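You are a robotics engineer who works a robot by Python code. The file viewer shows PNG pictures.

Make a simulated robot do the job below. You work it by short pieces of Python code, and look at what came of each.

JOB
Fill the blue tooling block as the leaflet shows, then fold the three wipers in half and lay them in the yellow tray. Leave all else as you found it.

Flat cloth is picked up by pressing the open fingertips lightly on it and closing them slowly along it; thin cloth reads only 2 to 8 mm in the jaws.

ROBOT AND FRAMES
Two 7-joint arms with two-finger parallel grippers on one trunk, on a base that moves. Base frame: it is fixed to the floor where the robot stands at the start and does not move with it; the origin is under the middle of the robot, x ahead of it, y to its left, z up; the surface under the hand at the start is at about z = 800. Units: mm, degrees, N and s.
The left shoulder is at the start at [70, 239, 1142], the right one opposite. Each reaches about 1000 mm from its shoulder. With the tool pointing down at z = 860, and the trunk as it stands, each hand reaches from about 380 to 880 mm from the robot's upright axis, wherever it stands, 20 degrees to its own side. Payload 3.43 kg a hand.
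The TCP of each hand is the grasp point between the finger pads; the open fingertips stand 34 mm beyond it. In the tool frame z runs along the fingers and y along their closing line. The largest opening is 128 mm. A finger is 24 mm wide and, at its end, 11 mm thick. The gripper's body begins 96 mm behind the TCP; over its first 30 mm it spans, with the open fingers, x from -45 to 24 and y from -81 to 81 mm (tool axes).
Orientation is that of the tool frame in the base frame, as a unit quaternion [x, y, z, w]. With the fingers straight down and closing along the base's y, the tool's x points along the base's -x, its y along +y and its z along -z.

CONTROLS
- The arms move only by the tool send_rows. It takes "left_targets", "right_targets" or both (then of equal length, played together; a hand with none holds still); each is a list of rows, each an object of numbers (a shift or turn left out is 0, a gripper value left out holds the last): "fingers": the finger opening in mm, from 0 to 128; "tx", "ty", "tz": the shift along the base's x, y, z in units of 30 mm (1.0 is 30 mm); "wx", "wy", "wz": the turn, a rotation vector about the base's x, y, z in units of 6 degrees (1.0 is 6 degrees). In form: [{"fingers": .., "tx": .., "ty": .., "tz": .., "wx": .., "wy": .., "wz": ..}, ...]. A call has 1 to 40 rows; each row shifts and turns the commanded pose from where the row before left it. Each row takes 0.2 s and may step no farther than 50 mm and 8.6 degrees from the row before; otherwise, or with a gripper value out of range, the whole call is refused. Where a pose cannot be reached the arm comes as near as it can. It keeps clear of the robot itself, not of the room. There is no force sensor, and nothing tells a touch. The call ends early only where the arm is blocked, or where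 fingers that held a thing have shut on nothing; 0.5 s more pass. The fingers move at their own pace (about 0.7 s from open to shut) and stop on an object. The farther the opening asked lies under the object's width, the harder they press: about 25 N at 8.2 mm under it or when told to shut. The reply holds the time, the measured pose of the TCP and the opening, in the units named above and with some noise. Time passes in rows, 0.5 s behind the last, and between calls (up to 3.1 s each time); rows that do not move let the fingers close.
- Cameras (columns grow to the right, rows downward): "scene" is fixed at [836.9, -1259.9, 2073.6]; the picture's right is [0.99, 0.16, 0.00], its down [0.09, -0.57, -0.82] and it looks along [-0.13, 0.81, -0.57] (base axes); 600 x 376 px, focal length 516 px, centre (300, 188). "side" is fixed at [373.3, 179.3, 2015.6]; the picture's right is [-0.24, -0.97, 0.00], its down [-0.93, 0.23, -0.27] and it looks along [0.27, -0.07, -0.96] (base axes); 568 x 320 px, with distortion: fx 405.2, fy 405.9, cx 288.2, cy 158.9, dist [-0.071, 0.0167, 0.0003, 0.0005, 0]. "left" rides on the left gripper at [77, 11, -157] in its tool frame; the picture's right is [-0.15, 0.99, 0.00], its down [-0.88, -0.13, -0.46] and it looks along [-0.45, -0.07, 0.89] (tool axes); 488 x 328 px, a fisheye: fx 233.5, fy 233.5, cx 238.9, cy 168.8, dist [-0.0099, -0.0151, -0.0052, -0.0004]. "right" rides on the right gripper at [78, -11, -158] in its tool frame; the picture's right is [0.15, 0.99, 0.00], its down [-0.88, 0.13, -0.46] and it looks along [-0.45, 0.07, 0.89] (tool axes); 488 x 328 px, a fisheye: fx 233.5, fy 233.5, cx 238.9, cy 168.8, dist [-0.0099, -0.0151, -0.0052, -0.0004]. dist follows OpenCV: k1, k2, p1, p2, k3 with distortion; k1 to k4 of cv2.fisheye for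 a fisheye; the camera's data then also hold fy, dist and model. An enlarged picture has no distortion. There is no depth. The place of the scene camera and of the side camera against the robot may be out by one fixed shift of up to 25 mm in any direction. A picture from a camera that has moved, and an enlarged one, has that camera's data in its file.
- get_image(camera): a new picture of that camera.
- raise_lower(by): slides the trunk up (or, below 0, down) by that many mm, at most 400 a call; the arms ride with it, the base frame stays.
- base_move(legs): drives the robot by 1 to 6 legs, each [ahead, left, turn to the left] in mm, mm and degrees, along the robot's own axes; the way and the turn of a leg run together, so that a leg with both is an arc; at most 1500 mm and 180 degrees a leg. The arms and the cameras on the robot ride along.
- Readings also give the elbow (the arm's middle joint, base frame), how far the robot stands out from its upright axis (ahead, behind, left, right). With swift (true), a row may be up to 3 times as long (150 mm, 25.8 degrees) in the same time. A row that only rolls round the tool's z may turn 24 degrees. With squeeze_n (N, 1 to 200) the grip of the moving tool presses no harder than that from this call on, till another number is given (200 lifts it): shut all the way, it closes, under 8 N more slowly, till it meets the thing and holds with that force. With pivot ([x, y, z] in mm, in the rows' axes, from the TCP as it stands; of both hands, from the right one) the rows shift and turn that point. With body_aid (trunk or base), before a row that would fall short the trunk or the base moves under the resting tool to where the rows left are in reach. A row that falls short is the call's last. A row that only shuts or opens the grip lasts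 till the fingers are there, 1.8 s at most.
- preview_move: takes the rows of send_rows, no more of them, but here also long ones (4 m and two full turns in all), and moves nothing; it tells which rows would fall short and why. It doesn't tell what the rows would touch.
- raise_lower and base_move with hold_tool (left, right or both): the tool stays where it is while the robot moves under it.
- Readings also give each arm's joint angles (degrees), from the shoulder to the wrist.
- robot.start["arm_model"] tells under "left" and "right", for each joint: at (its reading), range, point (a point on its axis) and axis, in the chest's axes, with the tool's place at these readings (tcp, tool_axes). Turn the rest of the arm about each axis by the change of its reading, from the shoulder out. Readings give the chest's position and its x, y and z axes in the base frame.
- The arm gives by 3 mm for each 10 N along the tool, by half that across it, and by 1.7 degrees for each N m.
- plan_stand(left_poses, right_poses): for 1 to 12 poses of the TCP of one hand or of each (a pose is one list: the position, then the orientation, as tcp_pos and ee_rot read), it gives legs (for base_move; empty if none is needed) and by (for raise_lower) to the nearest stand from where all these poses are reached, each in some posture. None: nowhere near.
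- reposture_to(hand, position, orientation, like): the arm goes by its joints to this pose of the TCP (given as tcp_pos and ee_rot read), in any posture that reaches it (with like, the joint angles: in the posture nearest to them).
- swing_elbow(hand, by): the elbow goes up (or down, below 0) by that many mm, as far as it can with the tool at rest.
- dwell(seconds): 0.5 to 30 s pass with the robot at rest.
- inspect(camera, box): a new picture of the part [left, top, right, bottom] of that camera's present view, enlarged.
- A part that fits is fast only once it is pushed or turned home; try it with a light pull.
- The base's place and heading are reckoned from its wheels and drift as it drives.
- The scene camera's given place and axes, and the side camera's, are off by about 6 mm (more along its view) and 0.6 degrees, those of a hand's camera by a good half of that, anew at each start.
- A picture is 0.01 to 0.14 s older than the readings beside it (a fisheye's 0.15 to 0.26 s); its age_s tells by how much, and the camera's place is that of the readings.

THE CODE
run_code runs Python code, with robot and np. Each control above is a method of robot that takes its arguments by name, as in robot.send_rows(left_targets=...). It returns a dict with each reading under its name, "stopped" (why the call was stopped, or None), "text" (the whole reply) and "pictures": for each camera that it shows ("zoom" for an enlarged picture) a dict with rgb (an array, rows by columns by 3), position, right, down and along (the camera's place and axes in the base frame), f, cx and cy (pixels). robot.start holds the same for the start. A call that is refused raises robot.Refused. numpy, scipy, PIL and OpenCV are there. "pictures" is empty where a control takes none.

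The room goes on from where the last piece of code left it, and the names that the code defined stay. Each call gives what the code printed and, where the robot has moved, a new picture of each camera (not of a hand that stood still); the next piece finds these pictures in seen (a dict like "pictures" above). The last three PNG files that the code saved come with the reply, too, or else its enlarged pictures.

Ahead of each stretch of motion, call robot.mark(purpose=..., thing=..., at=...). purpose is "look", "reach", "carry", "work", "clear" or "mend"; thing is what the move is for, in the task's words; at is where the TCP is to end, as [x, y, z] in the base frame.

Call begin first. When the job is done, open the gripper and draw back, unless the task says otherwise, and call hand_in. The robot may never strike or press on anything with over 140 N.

Request:
begin()

```text
The code runs in /workdir/runs/start0.
time_s: 0.0
left_tcp_pos: [580.0, 164.1, 1073.3]
left_ee_rot: [-0.001, 1.0, 0.001, 0.0]
left_gripper_width: 128.0
left_joint angles: [109.0, 35.2, -90.6, 101.8, -72.9, 96.9, -112.3]
left_elbow: [419.0, 460.0, 1262.0]
right_tcp_pos: [474.0, -219.5, 1007.1]
right_ee_rot: [0.0, 1.0, 0.0, 0.0]
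right_gripper_width: 128.0
right_joint angles: [98.0, 48.5, -81.7, 126.2, -77.4, 98.3, -101.0]
right_elbow: [374.0, -539.0, 1189.9]
trunk travel left (down, up): [-622.0, 318.0]
robot x, y, heading: [1.0, -1.2, 0.1]
stands out: [630.0, 300.0, 530.0, 610.0]
chest position: [4.7, -0.3, 1141.7]
chest axes: [[1.0, 0.0, -0.0041], [0.0, 1.0, 0.0003], [0.0041, -0.0003, 1.0]]
at 0 s; pictures: scene, right, left, side
```

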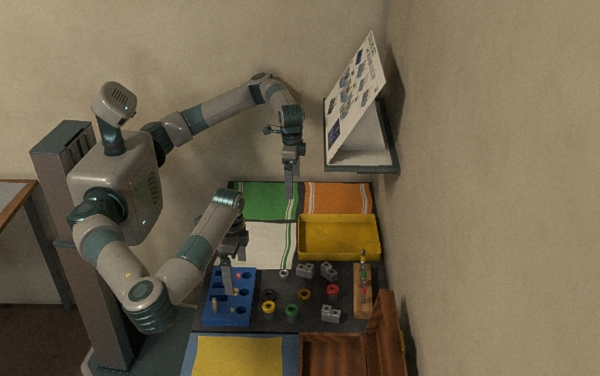

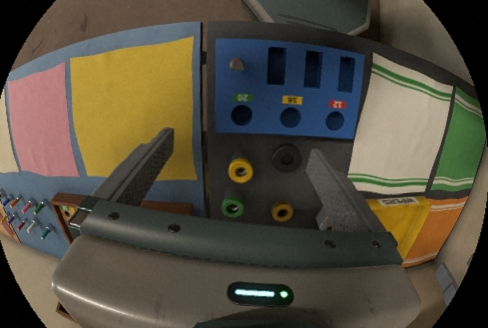

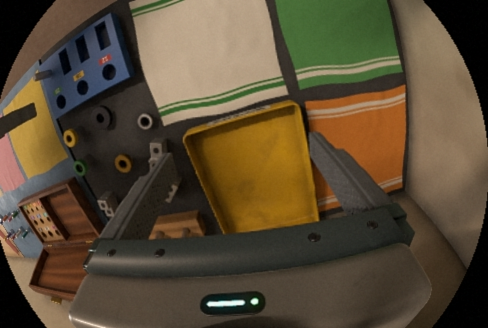

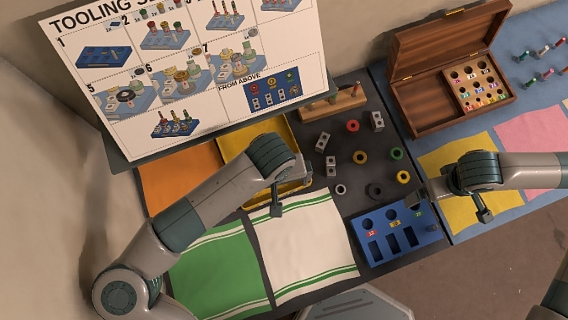

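```python
from PIL import Image
import os
print(os.getcwd(), os.listdir('.'))
print(robot.start.keys())
for k,v in robot.start['pictures'].items():
    print(k,{a:(b if a!='rgb' else b.shape) for a,b in v.items()})
def zoom(cam,box,name):
    r=robot.inspect(camera=cam,box=box)
    p=r['pictures']['zoom']
    Image.fromarray(p['rgb']).save(name+'.png')
    print(name,p['rgb'].shape)
    return p
z1=zoom('side',[40,0,190,100],'z1')
z2=zoom('side',[170,0,330,110],'z2')
z3=zoom('side',[80,50,230,160],'z3')
```

```text
/workdir/runs/start0 ['now.json', '.link', '.new', '.mark', '.shown', 'printed.txt', 'pics']
dict_keys(['stopped', 'text', 'time_s', 'left_tcp_pos', 'left_ee_rot', 'left_gripper_width', 'left_joint angles', 'left_elbow', 'right_tcp_pos', 'right_ee_rot', 'right_gripper_width', 'right_joint angles', 'right_elbow', 'trunk travel left (down, up)', 'robot x, y, heading', 'stands out', 'chest position', 'chest axes', 'pictures', 'arm_model'])
scene {'position': array([  836.9, -1259.9,  2073.6]), 'right': array([0.9875, 0.1579, 0.    ]), 'down': array([ 0.0907, -0.567 , -0.8187]), 'along': array([-0.1293,  0.8084, -0.5742]), 'f': 516.5, 'cx': 300.0, 'cy': 188.0, 'age_s': 0.092, 'rgb': (376, 600, 3)}
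right {'position': array([ 397.7, -229.2, 1165.8]), 'right': array([-1.464e-01,  9.892e-01,  6.000e-04]), 'down': array([0.8797, 0.13  , 0.4574]), 'along': array([ 0.4524,  0.0674, -0.8893]), 'f': 233.5, 'cx': 238.9, 'cy': 168.8, 'fy': 233.5, 'dist': array([-0.0099, -0.0151, -0.0052, -0.0004]), 'model': 'fisheye', 'age_s': 0.182, 'rgb': (328, 488, 3)}
left {'position': array([ 503.9,  176.2, 1228.9]), 'right': array([0.1441, 0.9896, 0.0035]), 'down': array([ 0.8794, -0.1296,  0.4581]), 'along': array([ 0.4538, -0.0629, -0.8889]), 'f': 233.5, 'cx': 238.9, 'cy': 168.8, 'fy': 233.5, 'dist': array([-0.0099, -0.0151, -0.0052, -0.0004]), 'model': 'fisheye', 'age_s': 0.189, 'rgb': (328, 488, 3)}
side {'position': array([ 373.3,  179.3, 2015.6]), 'right': array([-0.2375, -0.9714,  0.    ]), 'down': array([-0.9342,  0.2284, -0.2742]), 'along': array([ 0.2663, -0.0651, -0.9617]), 'f': 405.2, 'cx': 288.2, 'cy': 158.9, 'fy': 405.9, 'dist': array([-0.071 ,  0.0167,  0.0003,  0.0005,  0.    ]), 'model': 'radial', 'age_s': 0.064, 'rgb': (320, 568, 3)}
z1 (319, 568, 3)
z2 (319, 568, 3)
z3 (319, 568, 3)
at 0 s; pictures: z1.png, z2.png, z3.png
```

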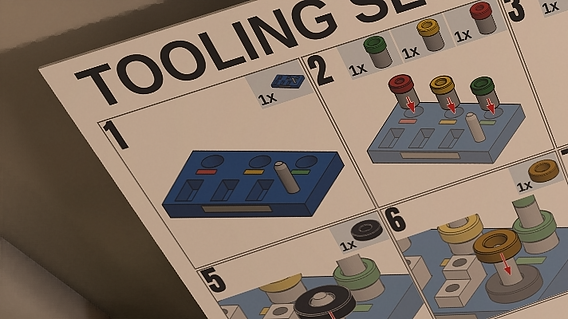

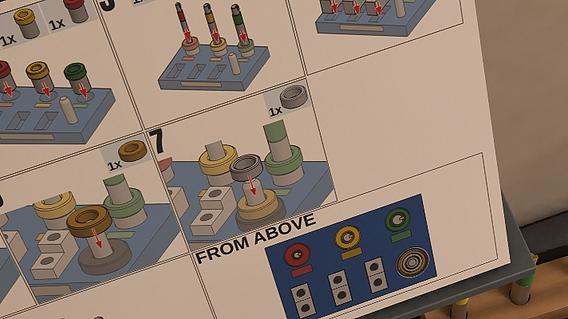

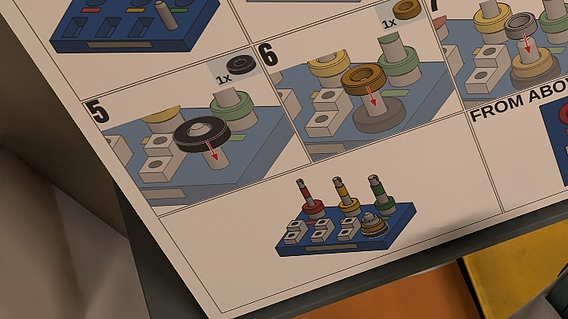

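```python
z1=zoom('scene',[315,25,405,150],'z1')
z2=zoom('side',[210,55,310,115],'z2')
z3=zoom('side',[130,95,220,145],'z3')
```

```text
z1 (376, 600, 3)
z2 (319, 568, 3)
z3 (319, 568, 3)
at 0 s; pictures: z1.png, z2.png, z3.png
```

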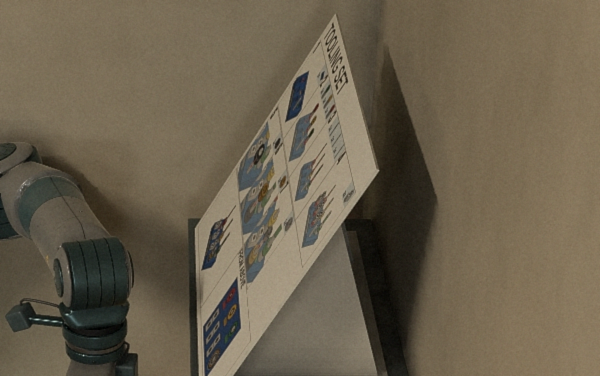

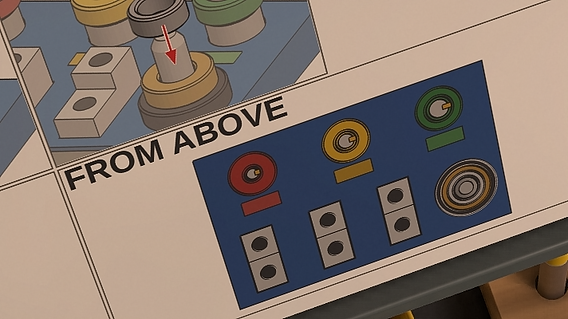

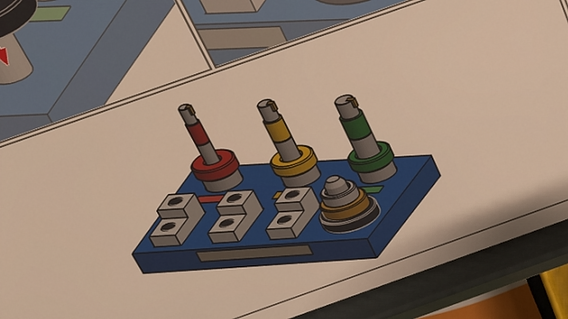

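```python
z1=zoom('side',[180,0,270,45],'z1')
z2=zoom('side',[240,0,330,40],'z2')
z3=zoom('scene',[345,65,385,105],'z3')
```

```text
z1 (319, 568, 3)
z2 (319, 568, 3)
z3 (376, 600, 3)
at 0 s; pictures: z1.png, z2.png, z3.png
```

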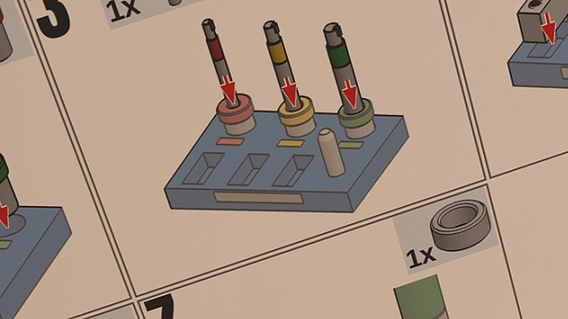

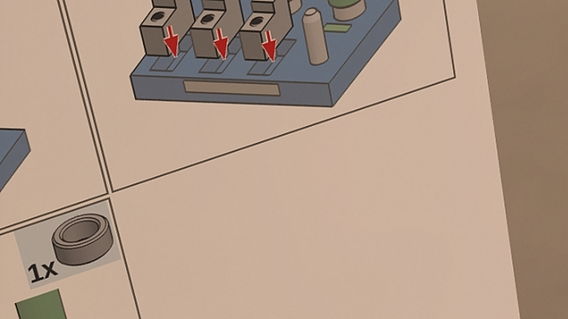

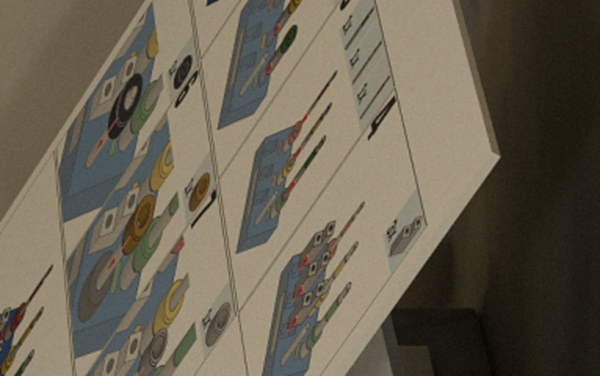

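```python
z1=zoom('side',[290,75,400,150],'z1')
z2=zoom('side',[310,135,425,210],'z2')
z3=zoom('side',[340,190,460,275],'z3')
```

```text
z1 (319, 568, 3)
z2 (319, 568, 3)
z3 (319, 568, 3)
at 0 s; pictures: z1.png, z2.png, z3.png
```

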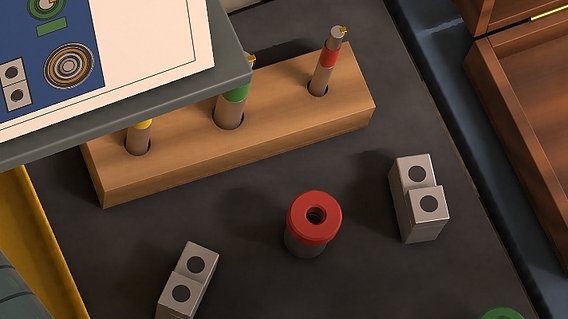

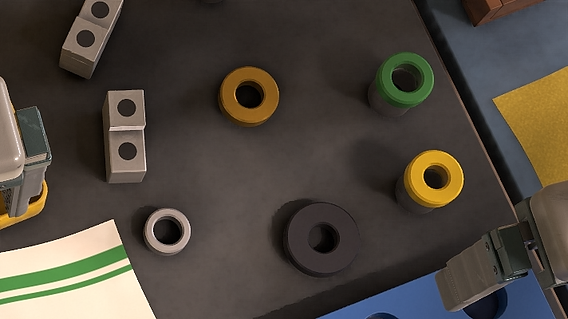

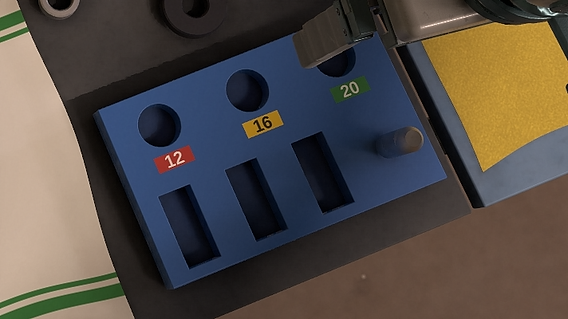

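```python
z1=zoom('scene',[195,255,295,335],'z1')
z2=zoom('scene',[255,255,355,330],'z2')
z3=zoom('scene',[310,240,400,330],'z3')
```

```text
z1 (376, 600, 3)
z2 (376, 600, 3)
z3 (376, 600, 3)
at 0 s; pictures: z1.png, z2.png, z3.png
```

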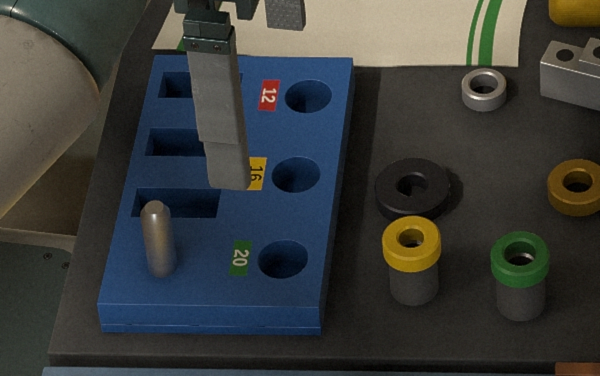

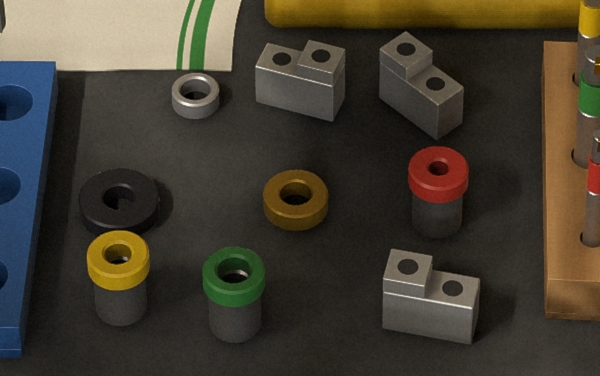

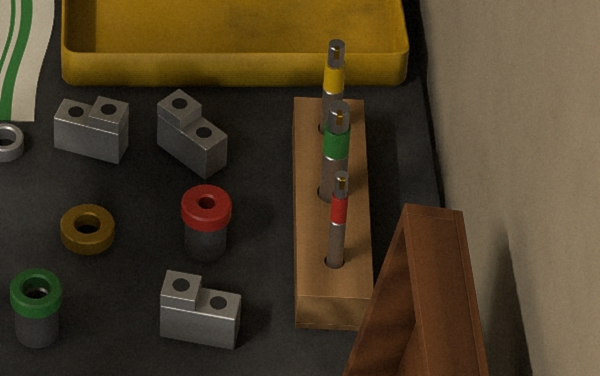

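```python
import cv2, json, pickle
from scipy.spatial.transform import Rotation as Rot
from scipy.optimize import least_squares
np.set_printoptions(precision=2,suppress=True,linewidth=150)
Z={}
def zoom(cam,box,name,save=True):
    r=robot.inspect(camera=cam,box=[float(b) for b in box])
    p=r['pictures']['zoom']; p['cam']=cam
    Z[name]=p
    if save: Image.fromarray(p['rgb']).save(name+'.png')
    return p
def Rc(p): return np.array([p['right'],p['down'],p['along']]).T
def ray(p,uv):
    uv=np.array(uv,float).reshape(-1,1,2)
    K=np.array([[p['f'],0,p['cx']],[0,p.get('fy',p['f']),p['cy']],[0,0,1.]])
    m=p.get('model')
    if m=='fisheye': n=cv2.fisheye.undistortPoints(uv,K,np.array(p['dist'],float))
    elif m=='radial': n=cv2.undistortPoints(uv,K,np.array(p['dist'],float))
    else: n=(uv-[p['cx'],p['cy']])/[K[0,0],K[1,1]]
    n=n.reshape(-1,2); d=np.c_[n,np.ones(len(n))]@Rc(p).T
    return d/np.linalg.norm(d,axis=1)[:,None]
def proj(p,X):
    X=np.array(X,float).reshape(-1,3); c=(X-p['position'])@Rc(p)
    K=np.array([[p['f'],0,p['cx']],[0,p.get('fy',p['f']),p['cy']],[0,0,1.]])
    m=p.get('model')
    if m=='fisheye':
        r=np.hypot(c[:,0],c[:,1]); th=np.arctan2(r,c[:,2]); k=p['dist']
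        td=th*(1+k[0]*th**2+k[1]*th**4+k[2]*th**6+k[3]*th**8)
        n=c[:,:2]*(td/np.maximum(r,1e-9))[:,None]
        return n*[K[0,0],K[1,1]]+[p['cx'],p['cy']]
    if m=='radial':
        return cv2.projectPoints(c,np.zeros(3),np.zeros(3),K,np.array(p['dist'],float))[0].reshape(-1,2)
    return c[:,:2]/c[:,2:]*[K[0,0],K[1,1]]+[p['cx'],p['cy']]
def onz(p,uv,z):
    d=ray(p,uv); t=(z-p['position'][2])/d[:,2]
    return np.squeeze(p['position']+d*t[:,None])
def tri(*obs):
    A=np.zeros((3,3));b=np.zeros(3);L=[]
    for p,uv in obs:
        d=ray(p,uv)[0];M=np.eye(3)-np.outer(d,d);A+=M;b+=M@p['position'];L.append((M,p['position']))
    X=np.linalg.solve(A,b)
    return X,np.array([np.linalg.norm(M@(X-o)) for M,o in L])
S=robot.start['pictures']
zoom('right',[205,25,375,145],'r_block')
zoom('right',[205,135,335,230],'r_parts')
zoom('left',[20,10,150,120],'l_block')
for n in ['r_block','r_parts','l_block']: print({a:(b if a!='rgb' else b.shape) for a,b in Z[n].items()})
print(robot.start['arm_model'])
```

```text
{'position': array([ 397.7, -229.2, 1165.8]), 'right': array([-0.15,  0.99,  0.  ]), 'down': array([0.88, 0.13, 0.46]), 'along': array([ 0.45,  0.07, -0.89]), 'f': 501.1, 'cx': 84.8, 'cy': 482.6, 'age_s': 0.182, 'rgb': (488, 488, 3), 'cam': 'right'}
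{'position': array([ 397.7, -229.2, 1165.8]), 'right': array([-0.15,  0.99,  0.  ]), 'down': array([0.88, 0.13, 0.46]), 'along': array([ 0.45,  0.07, -0.89]), 'f': 814.6, 'cx': 121.8, 'cy': 190.5, 'age_s': 0.182, 'rgb': (488, 488, 3), 'cam': 'right'}
{'position': array([ 503.9,  176.2, 1228.9]), 'right': array([0.14, 0.99, 0.  ]), 'down': array([ 0.88, -0.13,  0.46]), 'along': array([ 0.45, -0.06, -0.89]), 'f': 254.1, 'cx': 544.7, 'cy': 544.7, 'age_s': 0.189, 'rgb': (488, 488, 3), 'cam': 'left'}
{'left': {'at': [109.0, 35.23, -90.56, 101.85, -72.89, 96.91, -112.33], 'range': [[-66.0, 170.0], [-23.0, 147.0], [-147.0, 147.0], [2.0, 144.0], [-164.0, 164.0], [-115.0, 115.0], [-172.0, 172.0]], 'point': [[65.3, 163.6, 0.6], [65.3, 239.8, 0.6], [164.4, 313.9, 35.1], [413.6, 460.3, 121.7], [482.6, 374.4, 144.6], [569.1, 164.3, 172.6], [569.6, 164.4, 117.6]], 'axis': [[0.0, -1.0, 0.0003], [-0.3295, 0.0003, 0.9442], [-0.7712, -0.5769, -0.269], [0.3242, 0.0077, -0.946], [-0.3778, 0.9178, -0.122], [0.9243, 0.3816, 0.0089], [-0.0089, -0.0018, 1.0]], 'slides': [False, False, False, False, False, False, False], 'tcp': [571.2, 164.7, -63.4], 'tool_axes': [[-1.0, -0.0019, -0.0089], [-0.0019, 1.0, 0.0018], [0.0089, 0.0018, -1.0]]}, 'right': {'at': [98.03, 48.51, -81.71, 126.16, -77.35, 98.26, -101.03], 'range': [[-66.0, 170.0], [-23.0, 147.0], [-147.0, 147.0], [2.0, 144.0], [-164.0, 164.0], [-115.0, 115.0], [-172.0, 172.0]], 'point': [[65.3, -162.9, 0.7], [65.3, -239.1, 0.7], [149.6, -335.4, 13.0], [369.4, -538.6, 49.7], [420.8, -441.1, 72.6], [464.0, -218.7, 105.7], [464.4, -218.8, 50.7]], 'axis': [[0.0, -1.0, 0.0003], [0.1437, -0.0003, -0.9896], [0.6556, -0.749, 0.0954], [-0.249, -0.0952, 0.9638], [0.1887, 0.9713, 0.1447], [-0.9814, 0.1917, -0.0075], [0.0076, -0.0004, -1.0]], 'slides':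 [False, False, False, False, False, False, False], 'tcp': [465.7, -218.8, -130.3], 'tool_axes': [[-1.0, 0.0005, -0.0076], [0.0005, 1.0, -0.0004], [0.0076, -0.0004, -1.0]]}}
at 0 s; pictures: r_block.png, r_parts.png, l_block.png
```

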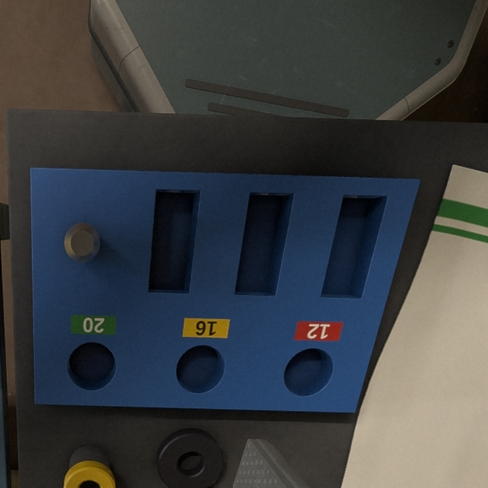

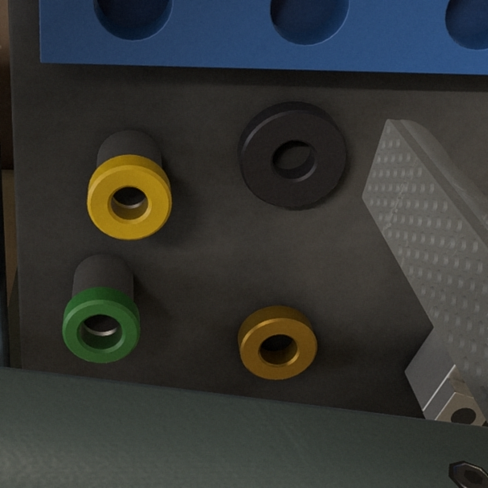

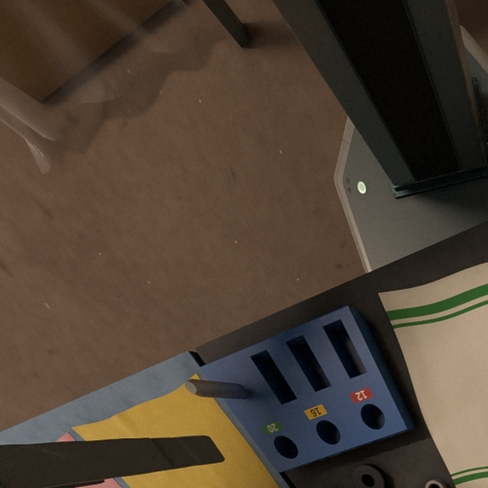

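```python
zoom('side',[340,190,460,275],'s_block')
zoom('scene',[195,255,295,335],'c_block')
zoom('left',[30,10,140,115],'l_block',False)
zoom('left',[55,95,190,235],'l_parts')
zoom('side',[310,135,425,210],'s_parts',False)
zoom('side',[290,75,400,150],'s_rack',False)
zoom('scene',[255,255,355,330],'c_parts',False)
zoom('scene',[310,240,400,330],'c_rack',False)
R=Z['r_block'];sb=Z['s_block'];cb=Z['c_block']
print(tri((R,(30,168)),(sb,(447,179)),(cb,(98,304))))
print(tri((R,(419,179)),(sb,(175,288)),(cb,(156,56))))
print(tri((R,(356,412)),(sb,(100,111)),(cb,(353,58))))
print(tri((R,(34,403)),(cb,(320,308))))
print(tri((R,(308,372)),(sb,(159,125)),(cb,(308,96))))
print(tri((R,(200,368)),(sb,(247,91)),(cb,(296,175))))
```

```text
(array([ 371.56, -268.83,  850.95]), array([ 7.74, 12.59,  6.58]))
(array([344.1 , -49.28, 850.45]), array([ 6.44, 10.36,  6.99]))
(array([482.02, -31.  , 850.74]), array([4.52, 6.96, 9.95]))
(array([ 513.48, -244.64,  839.07]), array([5.15, 5.15]))
(array([460.21, -72.86, 851.7 ]), array([3.95, 6.45, 8.73]))
(array([ 468.83, -145.18,  852.36]), array([2.47, 6.7 , 9.  ]))
at 0 s; pictures: s_block.png, c_block.png, l_parts.png
```

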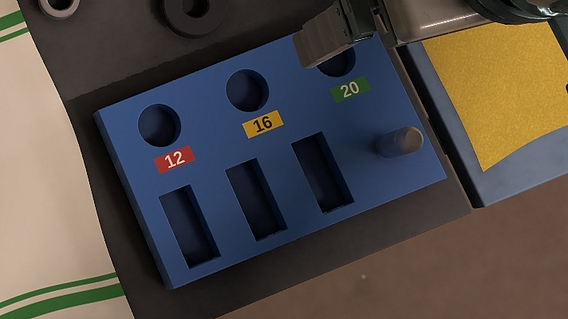

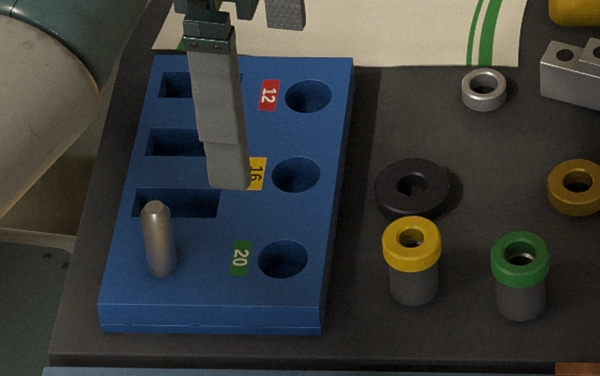

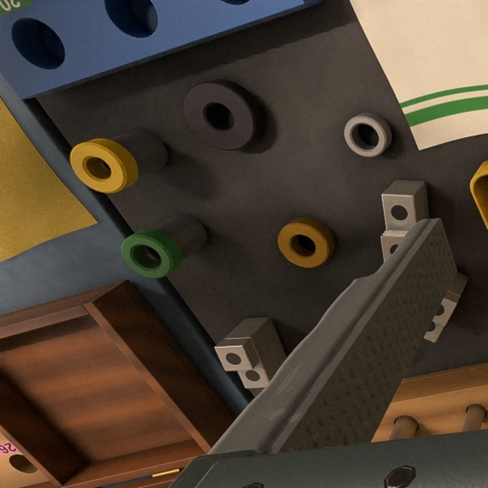

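```python
zoom('side',[130,100,380,320],'s_cloth')
zoom('scene',[215,170,395,280],'c_cloth')
zoom('left',[130,0,420,240],'l_cloth')
```

```text
at 0 s; pictures: s_cloth.png, c_cloth.png, l_cloth.png
```

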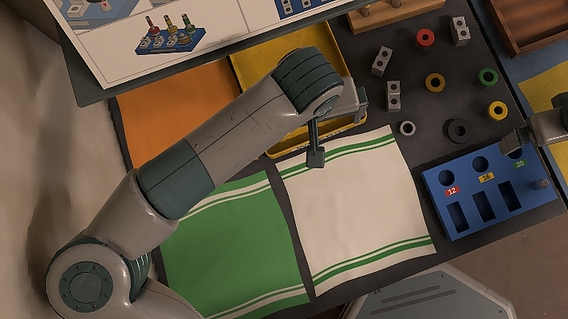

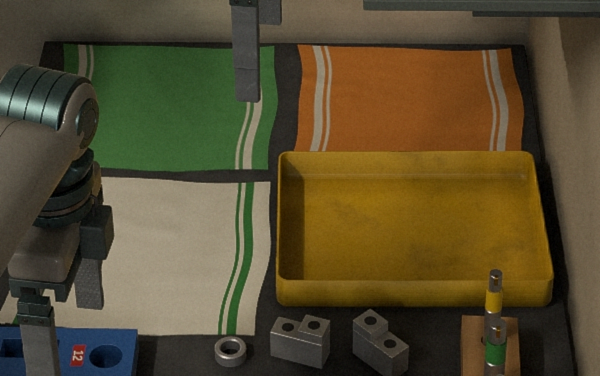

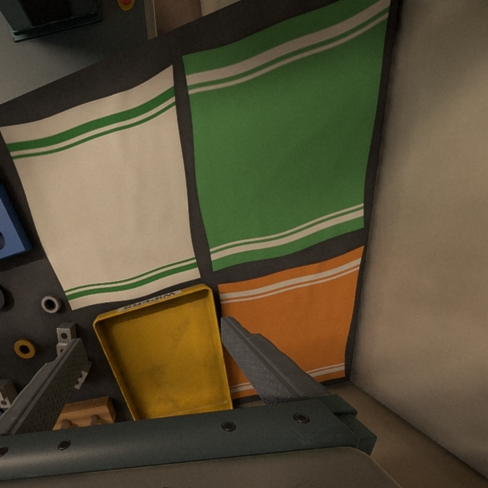

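```python
OBS={
'B1':[('r_block',(30,168)),('s_block',(447,179)),('c_block',(98,304))],
'B2':[('r_block',(419,179)),('s_block',(175,288)),('c_block',(156,56))],
'B3':[('r_block',(356,412)),('s_block',(100,111)),('c_block',(353,58))],
'B4':[('r_block',(34,403)),('c_block',(320,308)),('l_parts',(24,99))],
'H12':[('r_block',(308,372)),('s_block',(159,125)),('c_block',(308,96))],
'H16':[('r_block',(200,368)),('s_block',(247,91)),('c_block',(296,175))],
'H20':[('r_block',(92,365)),('c_block',(283,259)),('l_parts',(38,43))],
'PIN':[('r_block',(82,242)),('s_block',(411,140)),('c_block',(155,207))],
'SY':[('r_parts',(129,203)),('s_parts',(436,177)),('c_parts',(118,251)),('l_parts',(97,167))],
'SG':[('r_parts',(101,331)),('s_parts',(406,77)),('c_parts',(233,269)),('l_parts',(146,256))],
'RB':[('r_parts',(278,349)),('s_parts',(250,94)),('c_parts',(295,192)),('l_parts',(303,245))],
'RK':[('r_parts',(294,160)),('s_parts',(323,238)),('c_parts',(119,196)),('l_parts',(217,116))],
'RS':[('s_parts',(167,230)),('c_parts',(195,90)),('l_parts',(366,135))],
'SR':[('s_rack',(315,215)),('c_parts',(438,168))],
'J1lo':[('s_parts',(127,151)),('c_parts',(282,59)),('l_parts',(399,213))],
'J1hi':[('s_parts',(126,108)),('c_parts',(321,56))],
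'J2hi':[('s_rack',(180,293)),('c_parts',(406,49))],
'J2lo':[('s_rack',(195,265)),('c_parts',(435,84))],
'J3hi':[('s_rack',(427,203)),('c_parts',(408,267)),('l_parts',(233,359))],
'J3lo':[('s_rack',(416,174)),('c_parts',(453,288)),('l_parts',(252,376))],
'BR':[('s_rack',(338,32)),('c_rack',(342,175))],
'W_ff':[('s_cloth',(389,124)),('c_cloth',(254,335)),('l_cloth',(72,310))],
'W_fl':[('s_cloth',(275,163)),('c_cloth',(271,182)),('l_cloth',(200,277))],
'W_nl':[('s_cloth',(316,296)),('l_cloth',(172,65))],
'W_nr':[('s_cloth',(437,252)),('l_cloth',(0,127))],
'G_fr':[('s_cloth',(265,170)),('c_cloth',(269,170)),('l_cloth',(214,271))],
'G_nr':[('s_cloth',(310,301)),('l_cloth',(182,56))],
'G_fl':[('c_cloth',(274,45)),('l_cloth',(363,228))],
'O_nl':[('c_cloth',(298,44)),('l_cloth',(364,246))],
'O_fl':[('c_cloth',(511,49)),('l_cloth',(344,377))],
}
def corr(p,e):
    # e: camera-frame rot (rad) and shift (mm)
    q=dict(p);R0=Rc(p);R1=R0@Rot.from_rotvec(e[:3]).as_matrix()
    q['right'],q['down'],q['along']=R1.T;q['position']=p['position']+R0@e[3:6]
    return q
cams=['scene','side','left','right']
names=list(OBS)
X0=np.array([tri(*[(Z[n],uv) for n,uv in OBS[k]])[0] for k in names])
def unpack(x):
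    E={c:x[6*i:6*i+6] for i,c in enumerate(cams)};sh=x[24:27];X=x[27:].reshape(-1,3);return E,sh,X
def fix(p,E,sh):
    q=corr(p,E[p['cam']])
    if p['cam'] in('scene','side'): q['position']=q['position']+sh
    return q
def res(x):
    E,sh,X=unpack(x);r=[];C={n:fix(Z[n],E,sh) for n in Z}
    for k,P in zip(names,X):
        s=3. if k[1]=='_' else 1.2
        for n,uv in OBS[k]: r+=list((proj(C[n],P)[0]-uv)/s)
    for c in cams:
        f=1 if c in('scene','side') else .55
        r+=list(E[c][:3]/np.radians(.4*f))+list(E[c][3:]/(np.array([3.5,3.5,6])*f))
    r+=list(sh/12)
    D=dict(zip(names,X))
    zt=np.mean([D[k][2] for k in['B1','B2','B3','B4','H12','H16','H20']])
    r+=[(D[k][2]-zt)/.3 for k in['B1','B2','B3','B4','H12','H16','H20']]
    ck=[k for k in names if k[1]=='_'];zc=np.mean([D[k][2] for k in ck]);r+=[(D[k][2]-zc)/1.5 for k in ck]
    return np.array(r)
sol=least_squares(res,np.r_[np.zeros(27),X0.ravel()],x_scale='jac',loss='soft_l1')
E,SH,X=unpack(sol.x);print(sol.cost,SH)
for c in cams: print(c,np.degrees(E[c][:3]),E[c][3:])
L=dict(zip(names,X))
for k in names: print(k,L[k],[np.round(proj(fix(Z[n],E,SH),L[k])[0]-uv,1).tolist() for n,uv in OBS[k]])
```

```text
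18.79470010980114 [  4.46   1.04 -23.78]
scene [-0.16 -0.09  0.26] [-0.91 -0.31 -2.26]
side [ 0.15 -0.32  0.  ] [-0.92 -0.51 10.88]
left [ 0.26 -0.11  0.14] [ 0.29 -1.52 -3.83]
right [-0.13 -0.23 -0.64] [-0.76  1.33  1.59]
B1 [ 376.26 -268.69  820.93] [[-0.3, -0.8], [-0.2, -1.7], [0.1, -0.8]]
B2 [347.03 -42.64 821.  ] [[-0.1, -0.1], [-0.3, -0.1], [-0.2, 0.0]]
B3 [488.36 -22.93 821.05] [[-1.4, -0.8], [-2.8, -0.2], [-0.2, -0.1]]
B4 [ 518.99 -250.18  820.84] [[0.6, 0.9], [-0.0, -0.5], [-2.4, 0.2]]
H12 [466.21 -65.99 821.05] [[-0.0, -0.3], [-0.3, 0.5], [0.6, 0.7]]
H16 [ 475.5  -140.27  820.99] [[-0.1, 0.2], [-0.1, 0.1], [-0.2, -0.0]]
H20 [ 485.32 -214.54  821.05] [[-0.7, 0.4], [-0.1, 0.2], [0.8, -0.9]]
PIN [ 408.69 -231.61  875.97] [[0.9, 0.0], [0.5, -0.8], [-0.4, 0.4]]
SY [ 569.86 -202.27  844.19] [[0.3, 0.3], [-0.4, 0.0], [-0.4, 0.7], [-0.4, 0.1]]
SG [ 642.15 -204.71  843.76] [[-0.1, 0.1], [0.1, 0.8], [0.3, -0.0], [0.0, 0.1]]
RB [ 664.93 -104.52  808.75] [[0.4, -0.0], [-0.3, 0.3], [0.2, 0.4], [-0.7, 0.4]]
RK [ 552.7  -124.78  808.9 ] [[-0.3, 0.1], [0.4, -0.1], [-0.6, -0.3], [0.9, 0.1]]
RS [583.78 -20.86 806.78] [[0.1, 0.7], [0.1, 0.0], [0.0, 0.6]]
SR [ 756.37 -103.15  844.29] [[0.1, 0.2], [0.2, -0.1]]
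J1lo [641.    -5.44 829.37] [[0.3, -0.4], [0.1, -0.1], [0.2, -0.5]]
J1hi [668.06 -10.77 840.97] [[-0.1, -0.1], [-0.1, 0.0]]
J2hi [723.69   4.12 841.49] [[0.2, 0.3], [0.4, -0.1]]
J2lo [745.26 -13.47 829.3 ] [[0.1, 0.1], [0.1, -0.0]]
J3hi [ 746.98 -184.28  841.1 ] [[0.9, 0.4], [0.6, -0.3], [0.3, -0.3]]
J3lo [ 774.69 -186.6   829.48] [[0.2, -0.4], [-0.1, -0.1], [0.2, -0.4]]
BR [ 855.27 -135.92  921.89] [[-0.3, -0.5], [-0.5, 0.2]]
W_ff [602.82  11.65 796.88] [[0.4, 0.3], [0.3, -0.3], [-0.2, -0.0]]
W_fl [579.21 260.74 796.92] [[0.3, 0.4], [-0.2, -0.0], [0.3, 0.6]]
W_nl [308.73 237.19 796.96] [[0.5, 0.4], [0.3, 0.2]]
W_nr [332.73 -10.55 796.91] [[-0.7, 0.3], [-0.5, 0.2]]
G_fr [572.33 284.26 796.76] [[-0.2, -0.6], [-0.7, -1.1], [-0.8, 0.7]]
G_nr [302.72 250.61 796.95] [[0.4, 0.4], [0.3, 0.2]]
G_fl [539.01 533.52 797.02] [[0.4, 1.1], [0.6, -0.5]]
O_nl [568.34 542.23 796.95] [[0.1, 0.3], [0.2, -0.0]]
O_fl [839.77 571.05 797.04] [[0.4, 0.6], [0.4, -0.9]]
at 0 s; pictures: none, as the robot has not moved
```

```python
zoom('scene',[305,120,415,190],'c_shelf')
zoom('side',[90,60,350,200],'s_shelf')
zoom('scene',[335,243,395,303],'c_bars')
```

```text
at 0 s; pictures: c_shelf.png, s_shelf.png, c_bars.png
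```

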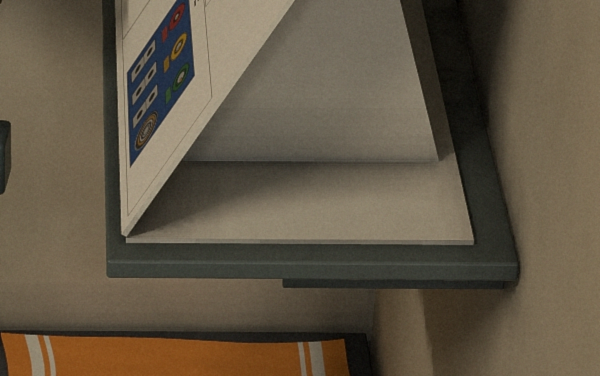

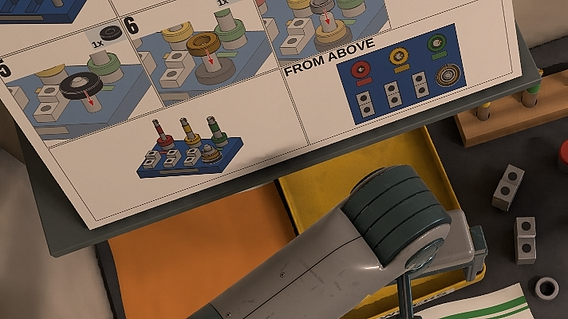

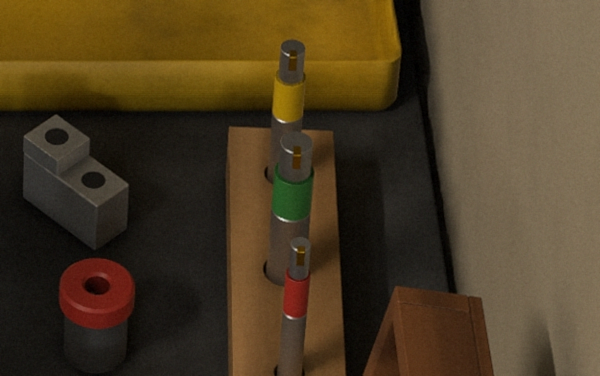

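```python
F=lambda n: fix(Z[n],E,SH)
P,_=t=tri((F('c_shelf'),(107,261)),(F('s_shelf'),(542,76)));print('shelf front right top',t)
print('shelf front left',onz(F('s_shelf'),(50,254),P[2]))
print('shelf back right',onz(F('c_shelf'),(518,264),P[2]))
print('leaflet corner',tri((F('c_shelf'),(125,236)),(F('s_shelf'),(521,76))))
print('bar tops',onz(F('c_bars'),[(293,47),(297,143),(300,245)],921.9))
print('rack holes',tri((F('c_rack'),(334,262)),(F('s_rack'),(317,89))),tri((F('c_rack'),(328,193)),(F('s_rack'),(228,115))),tri((F('c_rack'),(326,128)),(F('s_rack'),(138,145))))
print('rack',tri((F('c_rack'),(296,296)),(F('s_rack'),(376,106))),tri((F('c_rack'),(294,98)),(F('s_rack'),(104,192))))
print('tray',tri((F('c_cloth'),(279,153)),(F('l_cloth'),(211,286))),tri((F('c_cloth'),(276,279)),(F('l_cloth'),(94,320))))
print('tray rim',onz(F('c_cloth'),[(279,153),(276,279),(553,279),(531,153)],830))
print('table',onz(F('c_cloth'),[(45,42),(526,44),(578,376)],796))
print('box lid',tri((F('c_rack'),(406,205)),(fix(dict(S['side'],cam='side'),E,SH),(393,31))))
for n,uv in [('green',[(314,-0)])]: pass
```

```text
shelf front right top (array([ 709.01,   -0.17, 1227.83]), array([0.8, 0.8]))
shelf front left [ 646.88  474.22 1227.83]
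shelf back right [ 928.91   29.52 1227.83]
leaflet corner (array([ 714.55,   20.22, 1230.74]), array([1.21, 1.21]))
bar tops [[ 844.17    4.13  921.9 ]
 [ 850.16  -66.61  921.9 ]
 [ 855.49 -136.68  921.9 ]]
rack holes (array([ 855.61, -135.36,  830.29]), array([0.28, 0.28])) (array([848.53, -66.58, 832.43]), array([1.48, 1.48])) (array([841.95,   3.21, 832.96]), array([0.66, 0.66]))
rack (array([ 830.87, -173.21,  831.55]), array([0.68, 0.68])) (array([813.8 ,  35.88, 830.7 ]), array([0.23, 0.23]))
tray (array([588.19, 270.75, 833.03]), array([0.97, 0.97])) (array([618.13,  59.63, 833.13]), array([0.12, 0.12]))
tray rim [[586.76 273.85 830.  ]
 [617.45  62.96 830.  ]
 [903.56 106.8  830.  ]
 [872.24 317.35 830.  ]]
table [[244.47 499.73 796.  ]
 [857.61 588.03 796.  ]
 [934.47   3.83 796.  ]]
box lid (array([ 913.79, -246.25, 1025.43]), array([19.35, 19.35]))
at 0 s; pictures: none, as the robot has not moved
```

```python
zoom('right',[110,115,190,195],'r_fl')
zoom('right',[290,135,370,215],'r_fr')
zoom('scene',[205,225,265,305],'c_fing')
def TP(r,h): return np.array(r[h+'_tcp_pos'],float),Rot.from_quat(r[h+'_ee_rot']).as_matrix()
p0,R0=TP(robot.start,'right')
for n,s in(('r_fl',-1),('r_fr',1)):
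    print(n,proj(F(n),[p0+R0@[x,s*64,34] for x in(12,-12)]), proj(F(n),[p0+R0@[x,s*64,0] for x in(12,-12)]))
print(robot.start['text'])
print(open('now.json').read()[:1500]); print(os.listdir('pics'))
```

```text
r_fl [[370.78  79.93]
 [369.21 211.2 ]] [[302.36 145.  ]
 [304.76 294.75]]
r_fr [[113.18  76.25]
 [ 74.22 196.79]] [[176.1  157.86]
 [127.03 293.33]]
time_s: 0.0
left_tcp_pos: [580.0, 164.1, 1073.3]
left_ee_rot: [-0.001, 1.0, 0.001, 0.0]
left_gripper_width: 128.0
left_joint angles: [109.0, 35.2, -90.6, 101.8, -72.9, 96.9, -112.3]
left_elbow: [419.0, 460.0, 1262.0]
right_tcp_pos: [474.0, -219.5, 1007.1]
right_ee_rot: [0.0, 1.0, 0.0, 0.0]
right_gripper_width: 128.0
right_joint angles: [98.0, 48.5, -81.7, 126.2, -77.4, 98.3, -101.0]
right_elbow: [374.0, -539.0, 1189.9]
trunk travel left (down, up): [-622.0, 318.0]
robot x, y, heading: [1.0, -1.2, 0.1]
stands out: [630.0, 300.0, 530.0, 610.0]
chest position: [4.7, -0.3, 1141.7]
chest axes: [[1.0, 0.0, -0.0041], [0.0, 1.0, 0.0003], [0.0041, -0.0003, 1.0]]
{"scene": "pics/001_scene", "right": "pics/001_right", "left": "pics/001_left", "side": "pics/001_side"}
['011_zoom.png', '001_scene.png', '021_zoom.png', '001_right.png', '007_zoom.json', '031_zoom.json', '024_zoom.json', '012_zoom.json', '004_zoom.png', '013_zoom.json', '033_zoom.png', '022_zoom.json', '008_zoom.png', '000_scene.png', '003_zoom.json', '017_zoom.json', '005_zoom.png', '023_zoom.png', '036_zoom.json', '000_left.json', '001_right.json', '000_left.png', '015_zoom.json', '022_zoom.png', '002_zoom.json', '018_zoom.png', '000_scene.json', '012_zoom.png', '011_zoom.json', '007_zoom.png', '001_side.png', '001_side.json', '010_zoom.json', '014_zoom.json', '029_zoom.png', '034_zoom.json', '008_zoom.json', '009_zoom.png', '030_zoom.json', '027_zoom.json', '036_zoom.png',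 '025_zoom.json', '000_right.png', '033_zoom.json', '014_zoom.png', '026_zoom.json', '035_zoom.png', '027_zoom.png', '020_zoom.png', '016_zoom.json', '001_left.png', '035_zoom.json', '032_zoom.json', '016_zoom.png', '001_left.json', '032_zoom.png', '023_zoom.json', '018_zoom.json', '029_zoom.json', '030_zoom.png', '020_zoom.json', '006_zoom.json', '006_zoom.png', '004_zoom.json', '021_zoom.json', '019_zoom.json', '024_zoom.png', '000_side.json', '010_zoom.png', '013_zoom.png', '025_zoom.png', '003_zoom.png', '028_zoom.png', '017_zoom.png', '009_zoom.json', '034_zoom.png', '002_zoom.png', '028_zoom.json', '019_zoom.png', '026_zoom.png', '005_zoom.json', '015_zoom.png', '001_scene.json', '000_right.json', '000_side.png', '031_zoom.png']
at 0 s; pictures: r_fl.png, r_fr.png, c_fing.png
```

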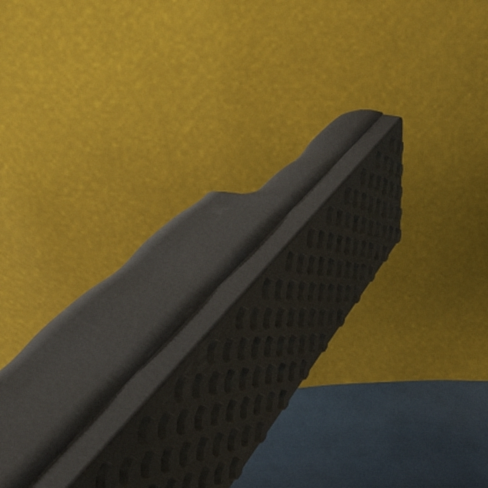

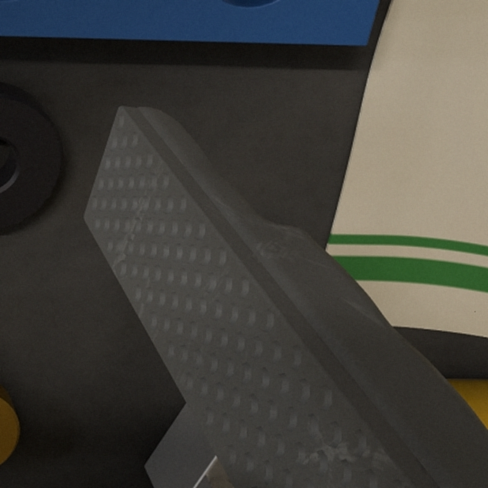

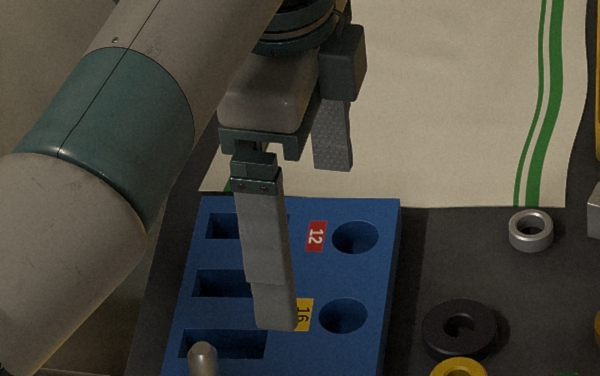

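```python
zoom('right',[215,70,300,150],'r0_a')
zoom('right',[280,70,365,150],'r0_b')
zoom('right',[215,30,300,110],'r0_c',False)
zoom('right',[280,35,365,115],'r0_d',False)
zoom('right',[210,145,295,225],'r0_e')
for n in 'abcde': print(Z['r0_'+n]['f'])
```

```text
1231.5
1028.8
1099.0
933.6
1292.3
at 0 s; pictures: r0_a.png, r0_b.png, r0_e.png
```

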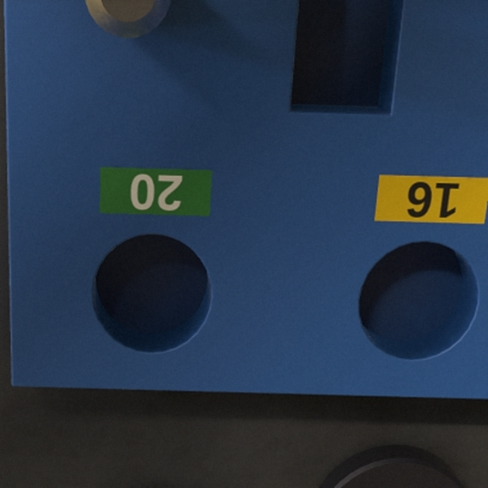

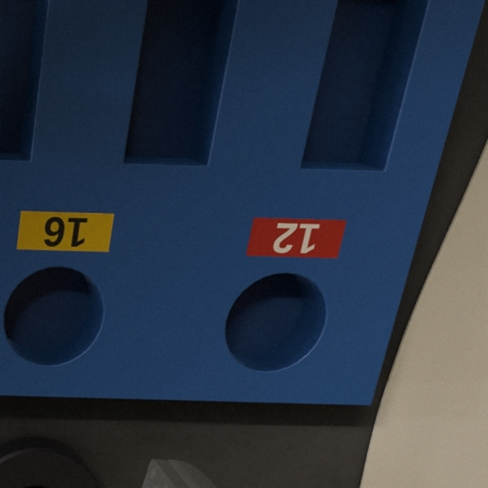

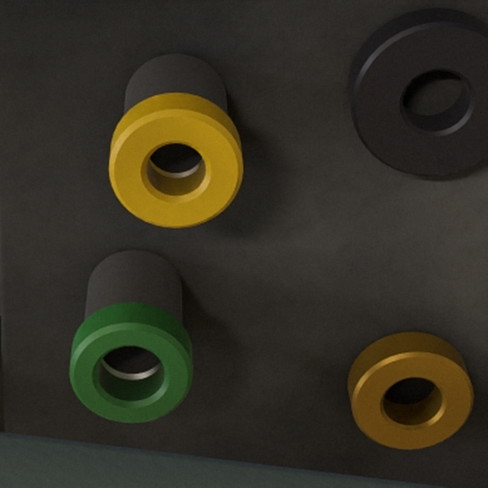

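```python
from scipy.ndimage import map_coordinates, gaussian_filter
def ortho(p,c,z,half=(40,40),s=6,yaw=0,gam=.6,grid=10):
    # up = +u, left = +v
    a=np.radians(yaw);u=np.array([np.cos(a),np.sin(a)]);v=np.array([-u[1],u[0]])
    iu=np.arange(half[0],-half[0],-1/s);iv=np.arange(half[1],-half[1],-1/s)
    U,V=np.meshgrid(iu,iv,indexing='ij');XY=np.array(c)[:2]+U[...,None]*u+V[...,None]*v
    uv=proj(p,np.c_[XY.reshape(-1,2),np.full(U.size,z)]).reshape(U.shape+(2,)).astype(np.float32)-.5*PIXOFF
    im=cv2.remap(p['rgb'],uv[...,0],uv[...,1],cv2.INTER_CUBIC)
    im=(255*(im/255.)**gam).astype(np.uint8).copy()
    if grid:
        ov=im.copy()
        for k in np.arange(-int(half[0]//grid)*grid,half[0],grid):
            r=int(round((half[0]-k)*s));cv2.line(ov,(0,r),(im.shape[1],r),(255,255,255),1);cv2.putText(im,str(int(k)),(0,r-2),0,.35,(255,255,0));cv2.putText(ov,str(int(k)),(0,r-2),0,.35,(255,255,0))
        for k in np.arange(-int(half[1]//grid)*grid,half[1],grid):
            r=int(round((half[1]-k)*s));cv2.line(ov,(r,0),(r,im.shape[0]),(255,255,255),1);cv2.putText(im,str(int(k)),(r+2,10),0,.35,(255,255,0));cv2.putText(ov,str(int(k)),(r+2,10),0,.35,(255,255,0))
        im=cv2.addWeighted(im,.75,ov,.25,0)
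    return im
PIXOFF=0
def save(n,*ims):
    h=max(i.shape[0] for i in ims)
    Image.fromarray(np.hstack([np.pad(i,((0,h-i.shape[0]),(0,4),(0,0))) for i in ims])).save(n+'.png')
save('o1',ortho(F('r0_a'),L['H20'],821,(25,25),10,7.4,grid=5),ortho(F('r0_b'),L['H12'],821,(25,25),10,7.4,grid=5))
save('o2',ortho(F('r0_e'),L['SY'],844,(25,25),10,7.4,grid=5),ortho(F('r0_e'),L['SG'],844,(25,25),10,7.4,grid=5))
BC=(L['B1']+L['B2']+L['B3']+L['B4'])/4;print(BC)
save('o3',ortho(F('r0_d'),BC,821,(80,120),5,7.4)//2+ortho(F('r0_c'),BC,821,(80,120),5,7.4)//2)
```

```text
[ 432.66 -146.11  820.96]
at 0 s; pictures: o1.png, o2.png, o3.png
```

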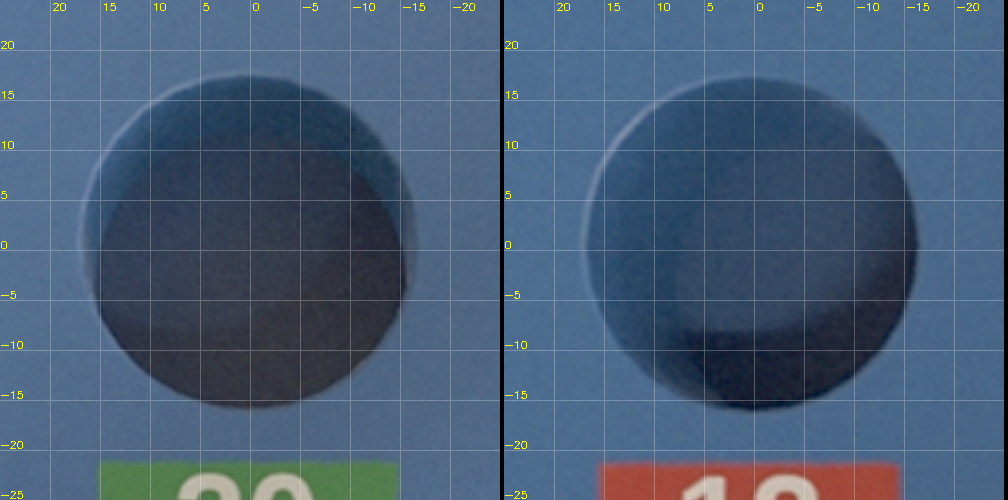

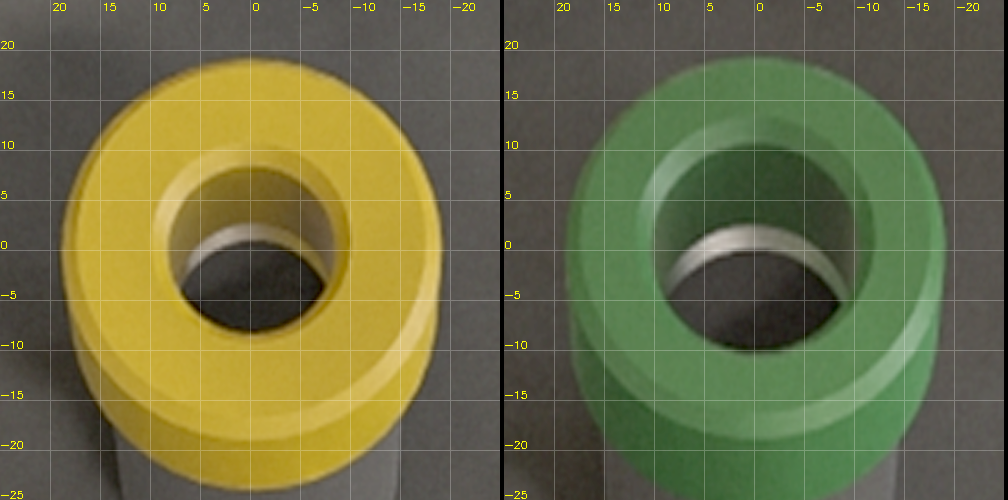

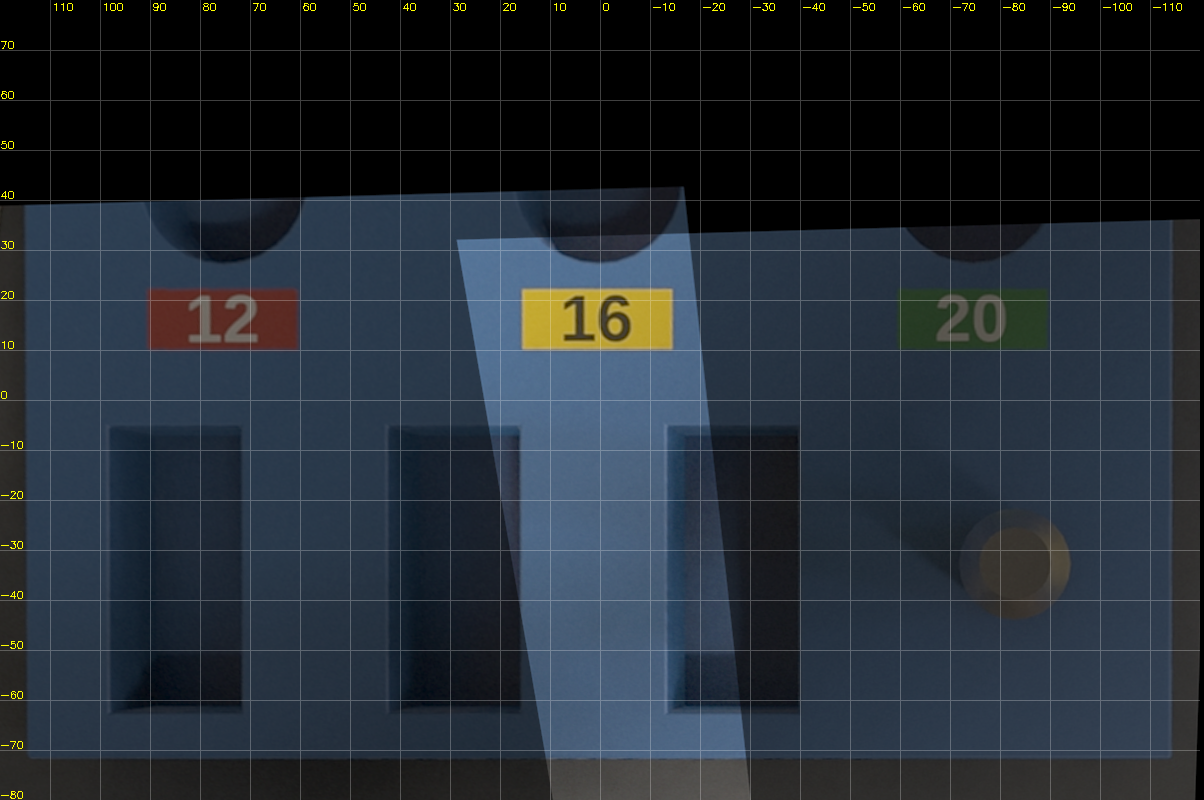

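```python
zoom('side',[385,170,480,225],'s_fing')
zoom('left',[115,135,195,215],'l_fl',False)
zoom('left',[290,115,370,195],'l_fr',False)
save('lf',Z['l_fl']['rgb'],Z['l_fr']['rgb'])
zoom('scene',[255,150,335,210],'c_lfing')
for h in('left','right'):
    p0,R0=TP(robot.start,h)
    pts=[p0+R0@[x,s*64,34] for s in(-1,1) for x in(11,-11)]
    for n in (['l_fl','l_fr','c_lfing'] if h=='left' else ['r_fl','r_fr','c_fing','s_fing']): print(h,n,proj(F(n),pts).round(0).tolist())
    c=S[h];print('cam in tool',R0.T@(c['position']-p0), (R0.T@Rc(c)).T.round(4).tolist())
print(proj(fix(dict(S['scene'],cam='scene'),E,SH),[(580,164,1073+z) for z in(236,280,300)]))
```

```text
left l_fl [[332.0, 109.0], [368.0, 220.0], [1076.0, 2.0], [1078.0, 123.0]]
left l_fr [[-625.0, 229.0], [-590.0, 336.0], [92.0, 126.0], [93.0, 242.0]]
left c_lfing [[236.0, 291.0], [277.0, 294.0], [277.0, 157.0], [315.0, 161.0]]
cam in tool [  76.08   12.56 -155.58] [[-0.1461, 0.9893, -0.0015], [-0.8791, -0.1304, -0.4584], [-0.4537, -0.0656, 0.8888]]
right r_fl [[371.0, 86.0], [369.0, 206.0], [1104.0, 198.0], [1069.0, 308.0]]
right r_fr [[-622.0, -31.0], [-624.0, 90.0], [111.0, 82.0], [76.0, 192.0]]
right c_fing [[248.0, 311.0], [283.0, 315.0], [302.0, 165.0], [336.0, 169.0]]
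right s_fing [[442.0, 156.0], [424.0, 109.0], [165.0, 225.0], [149.0, 177.0]]
cam in tool [  76.3   -9.7 -158.7] [[0.1464, 0.9892, -0.0006], [-0.8797, 0.13, -0.4574], [-0.4524, 0.0674, 0.8893]]
[[290.03 114.89]
 [289.8  102.01]
 [289.7   96.02]]
at 0 s; pictures: s_fing.png, lf.png, c_lfing.png
```

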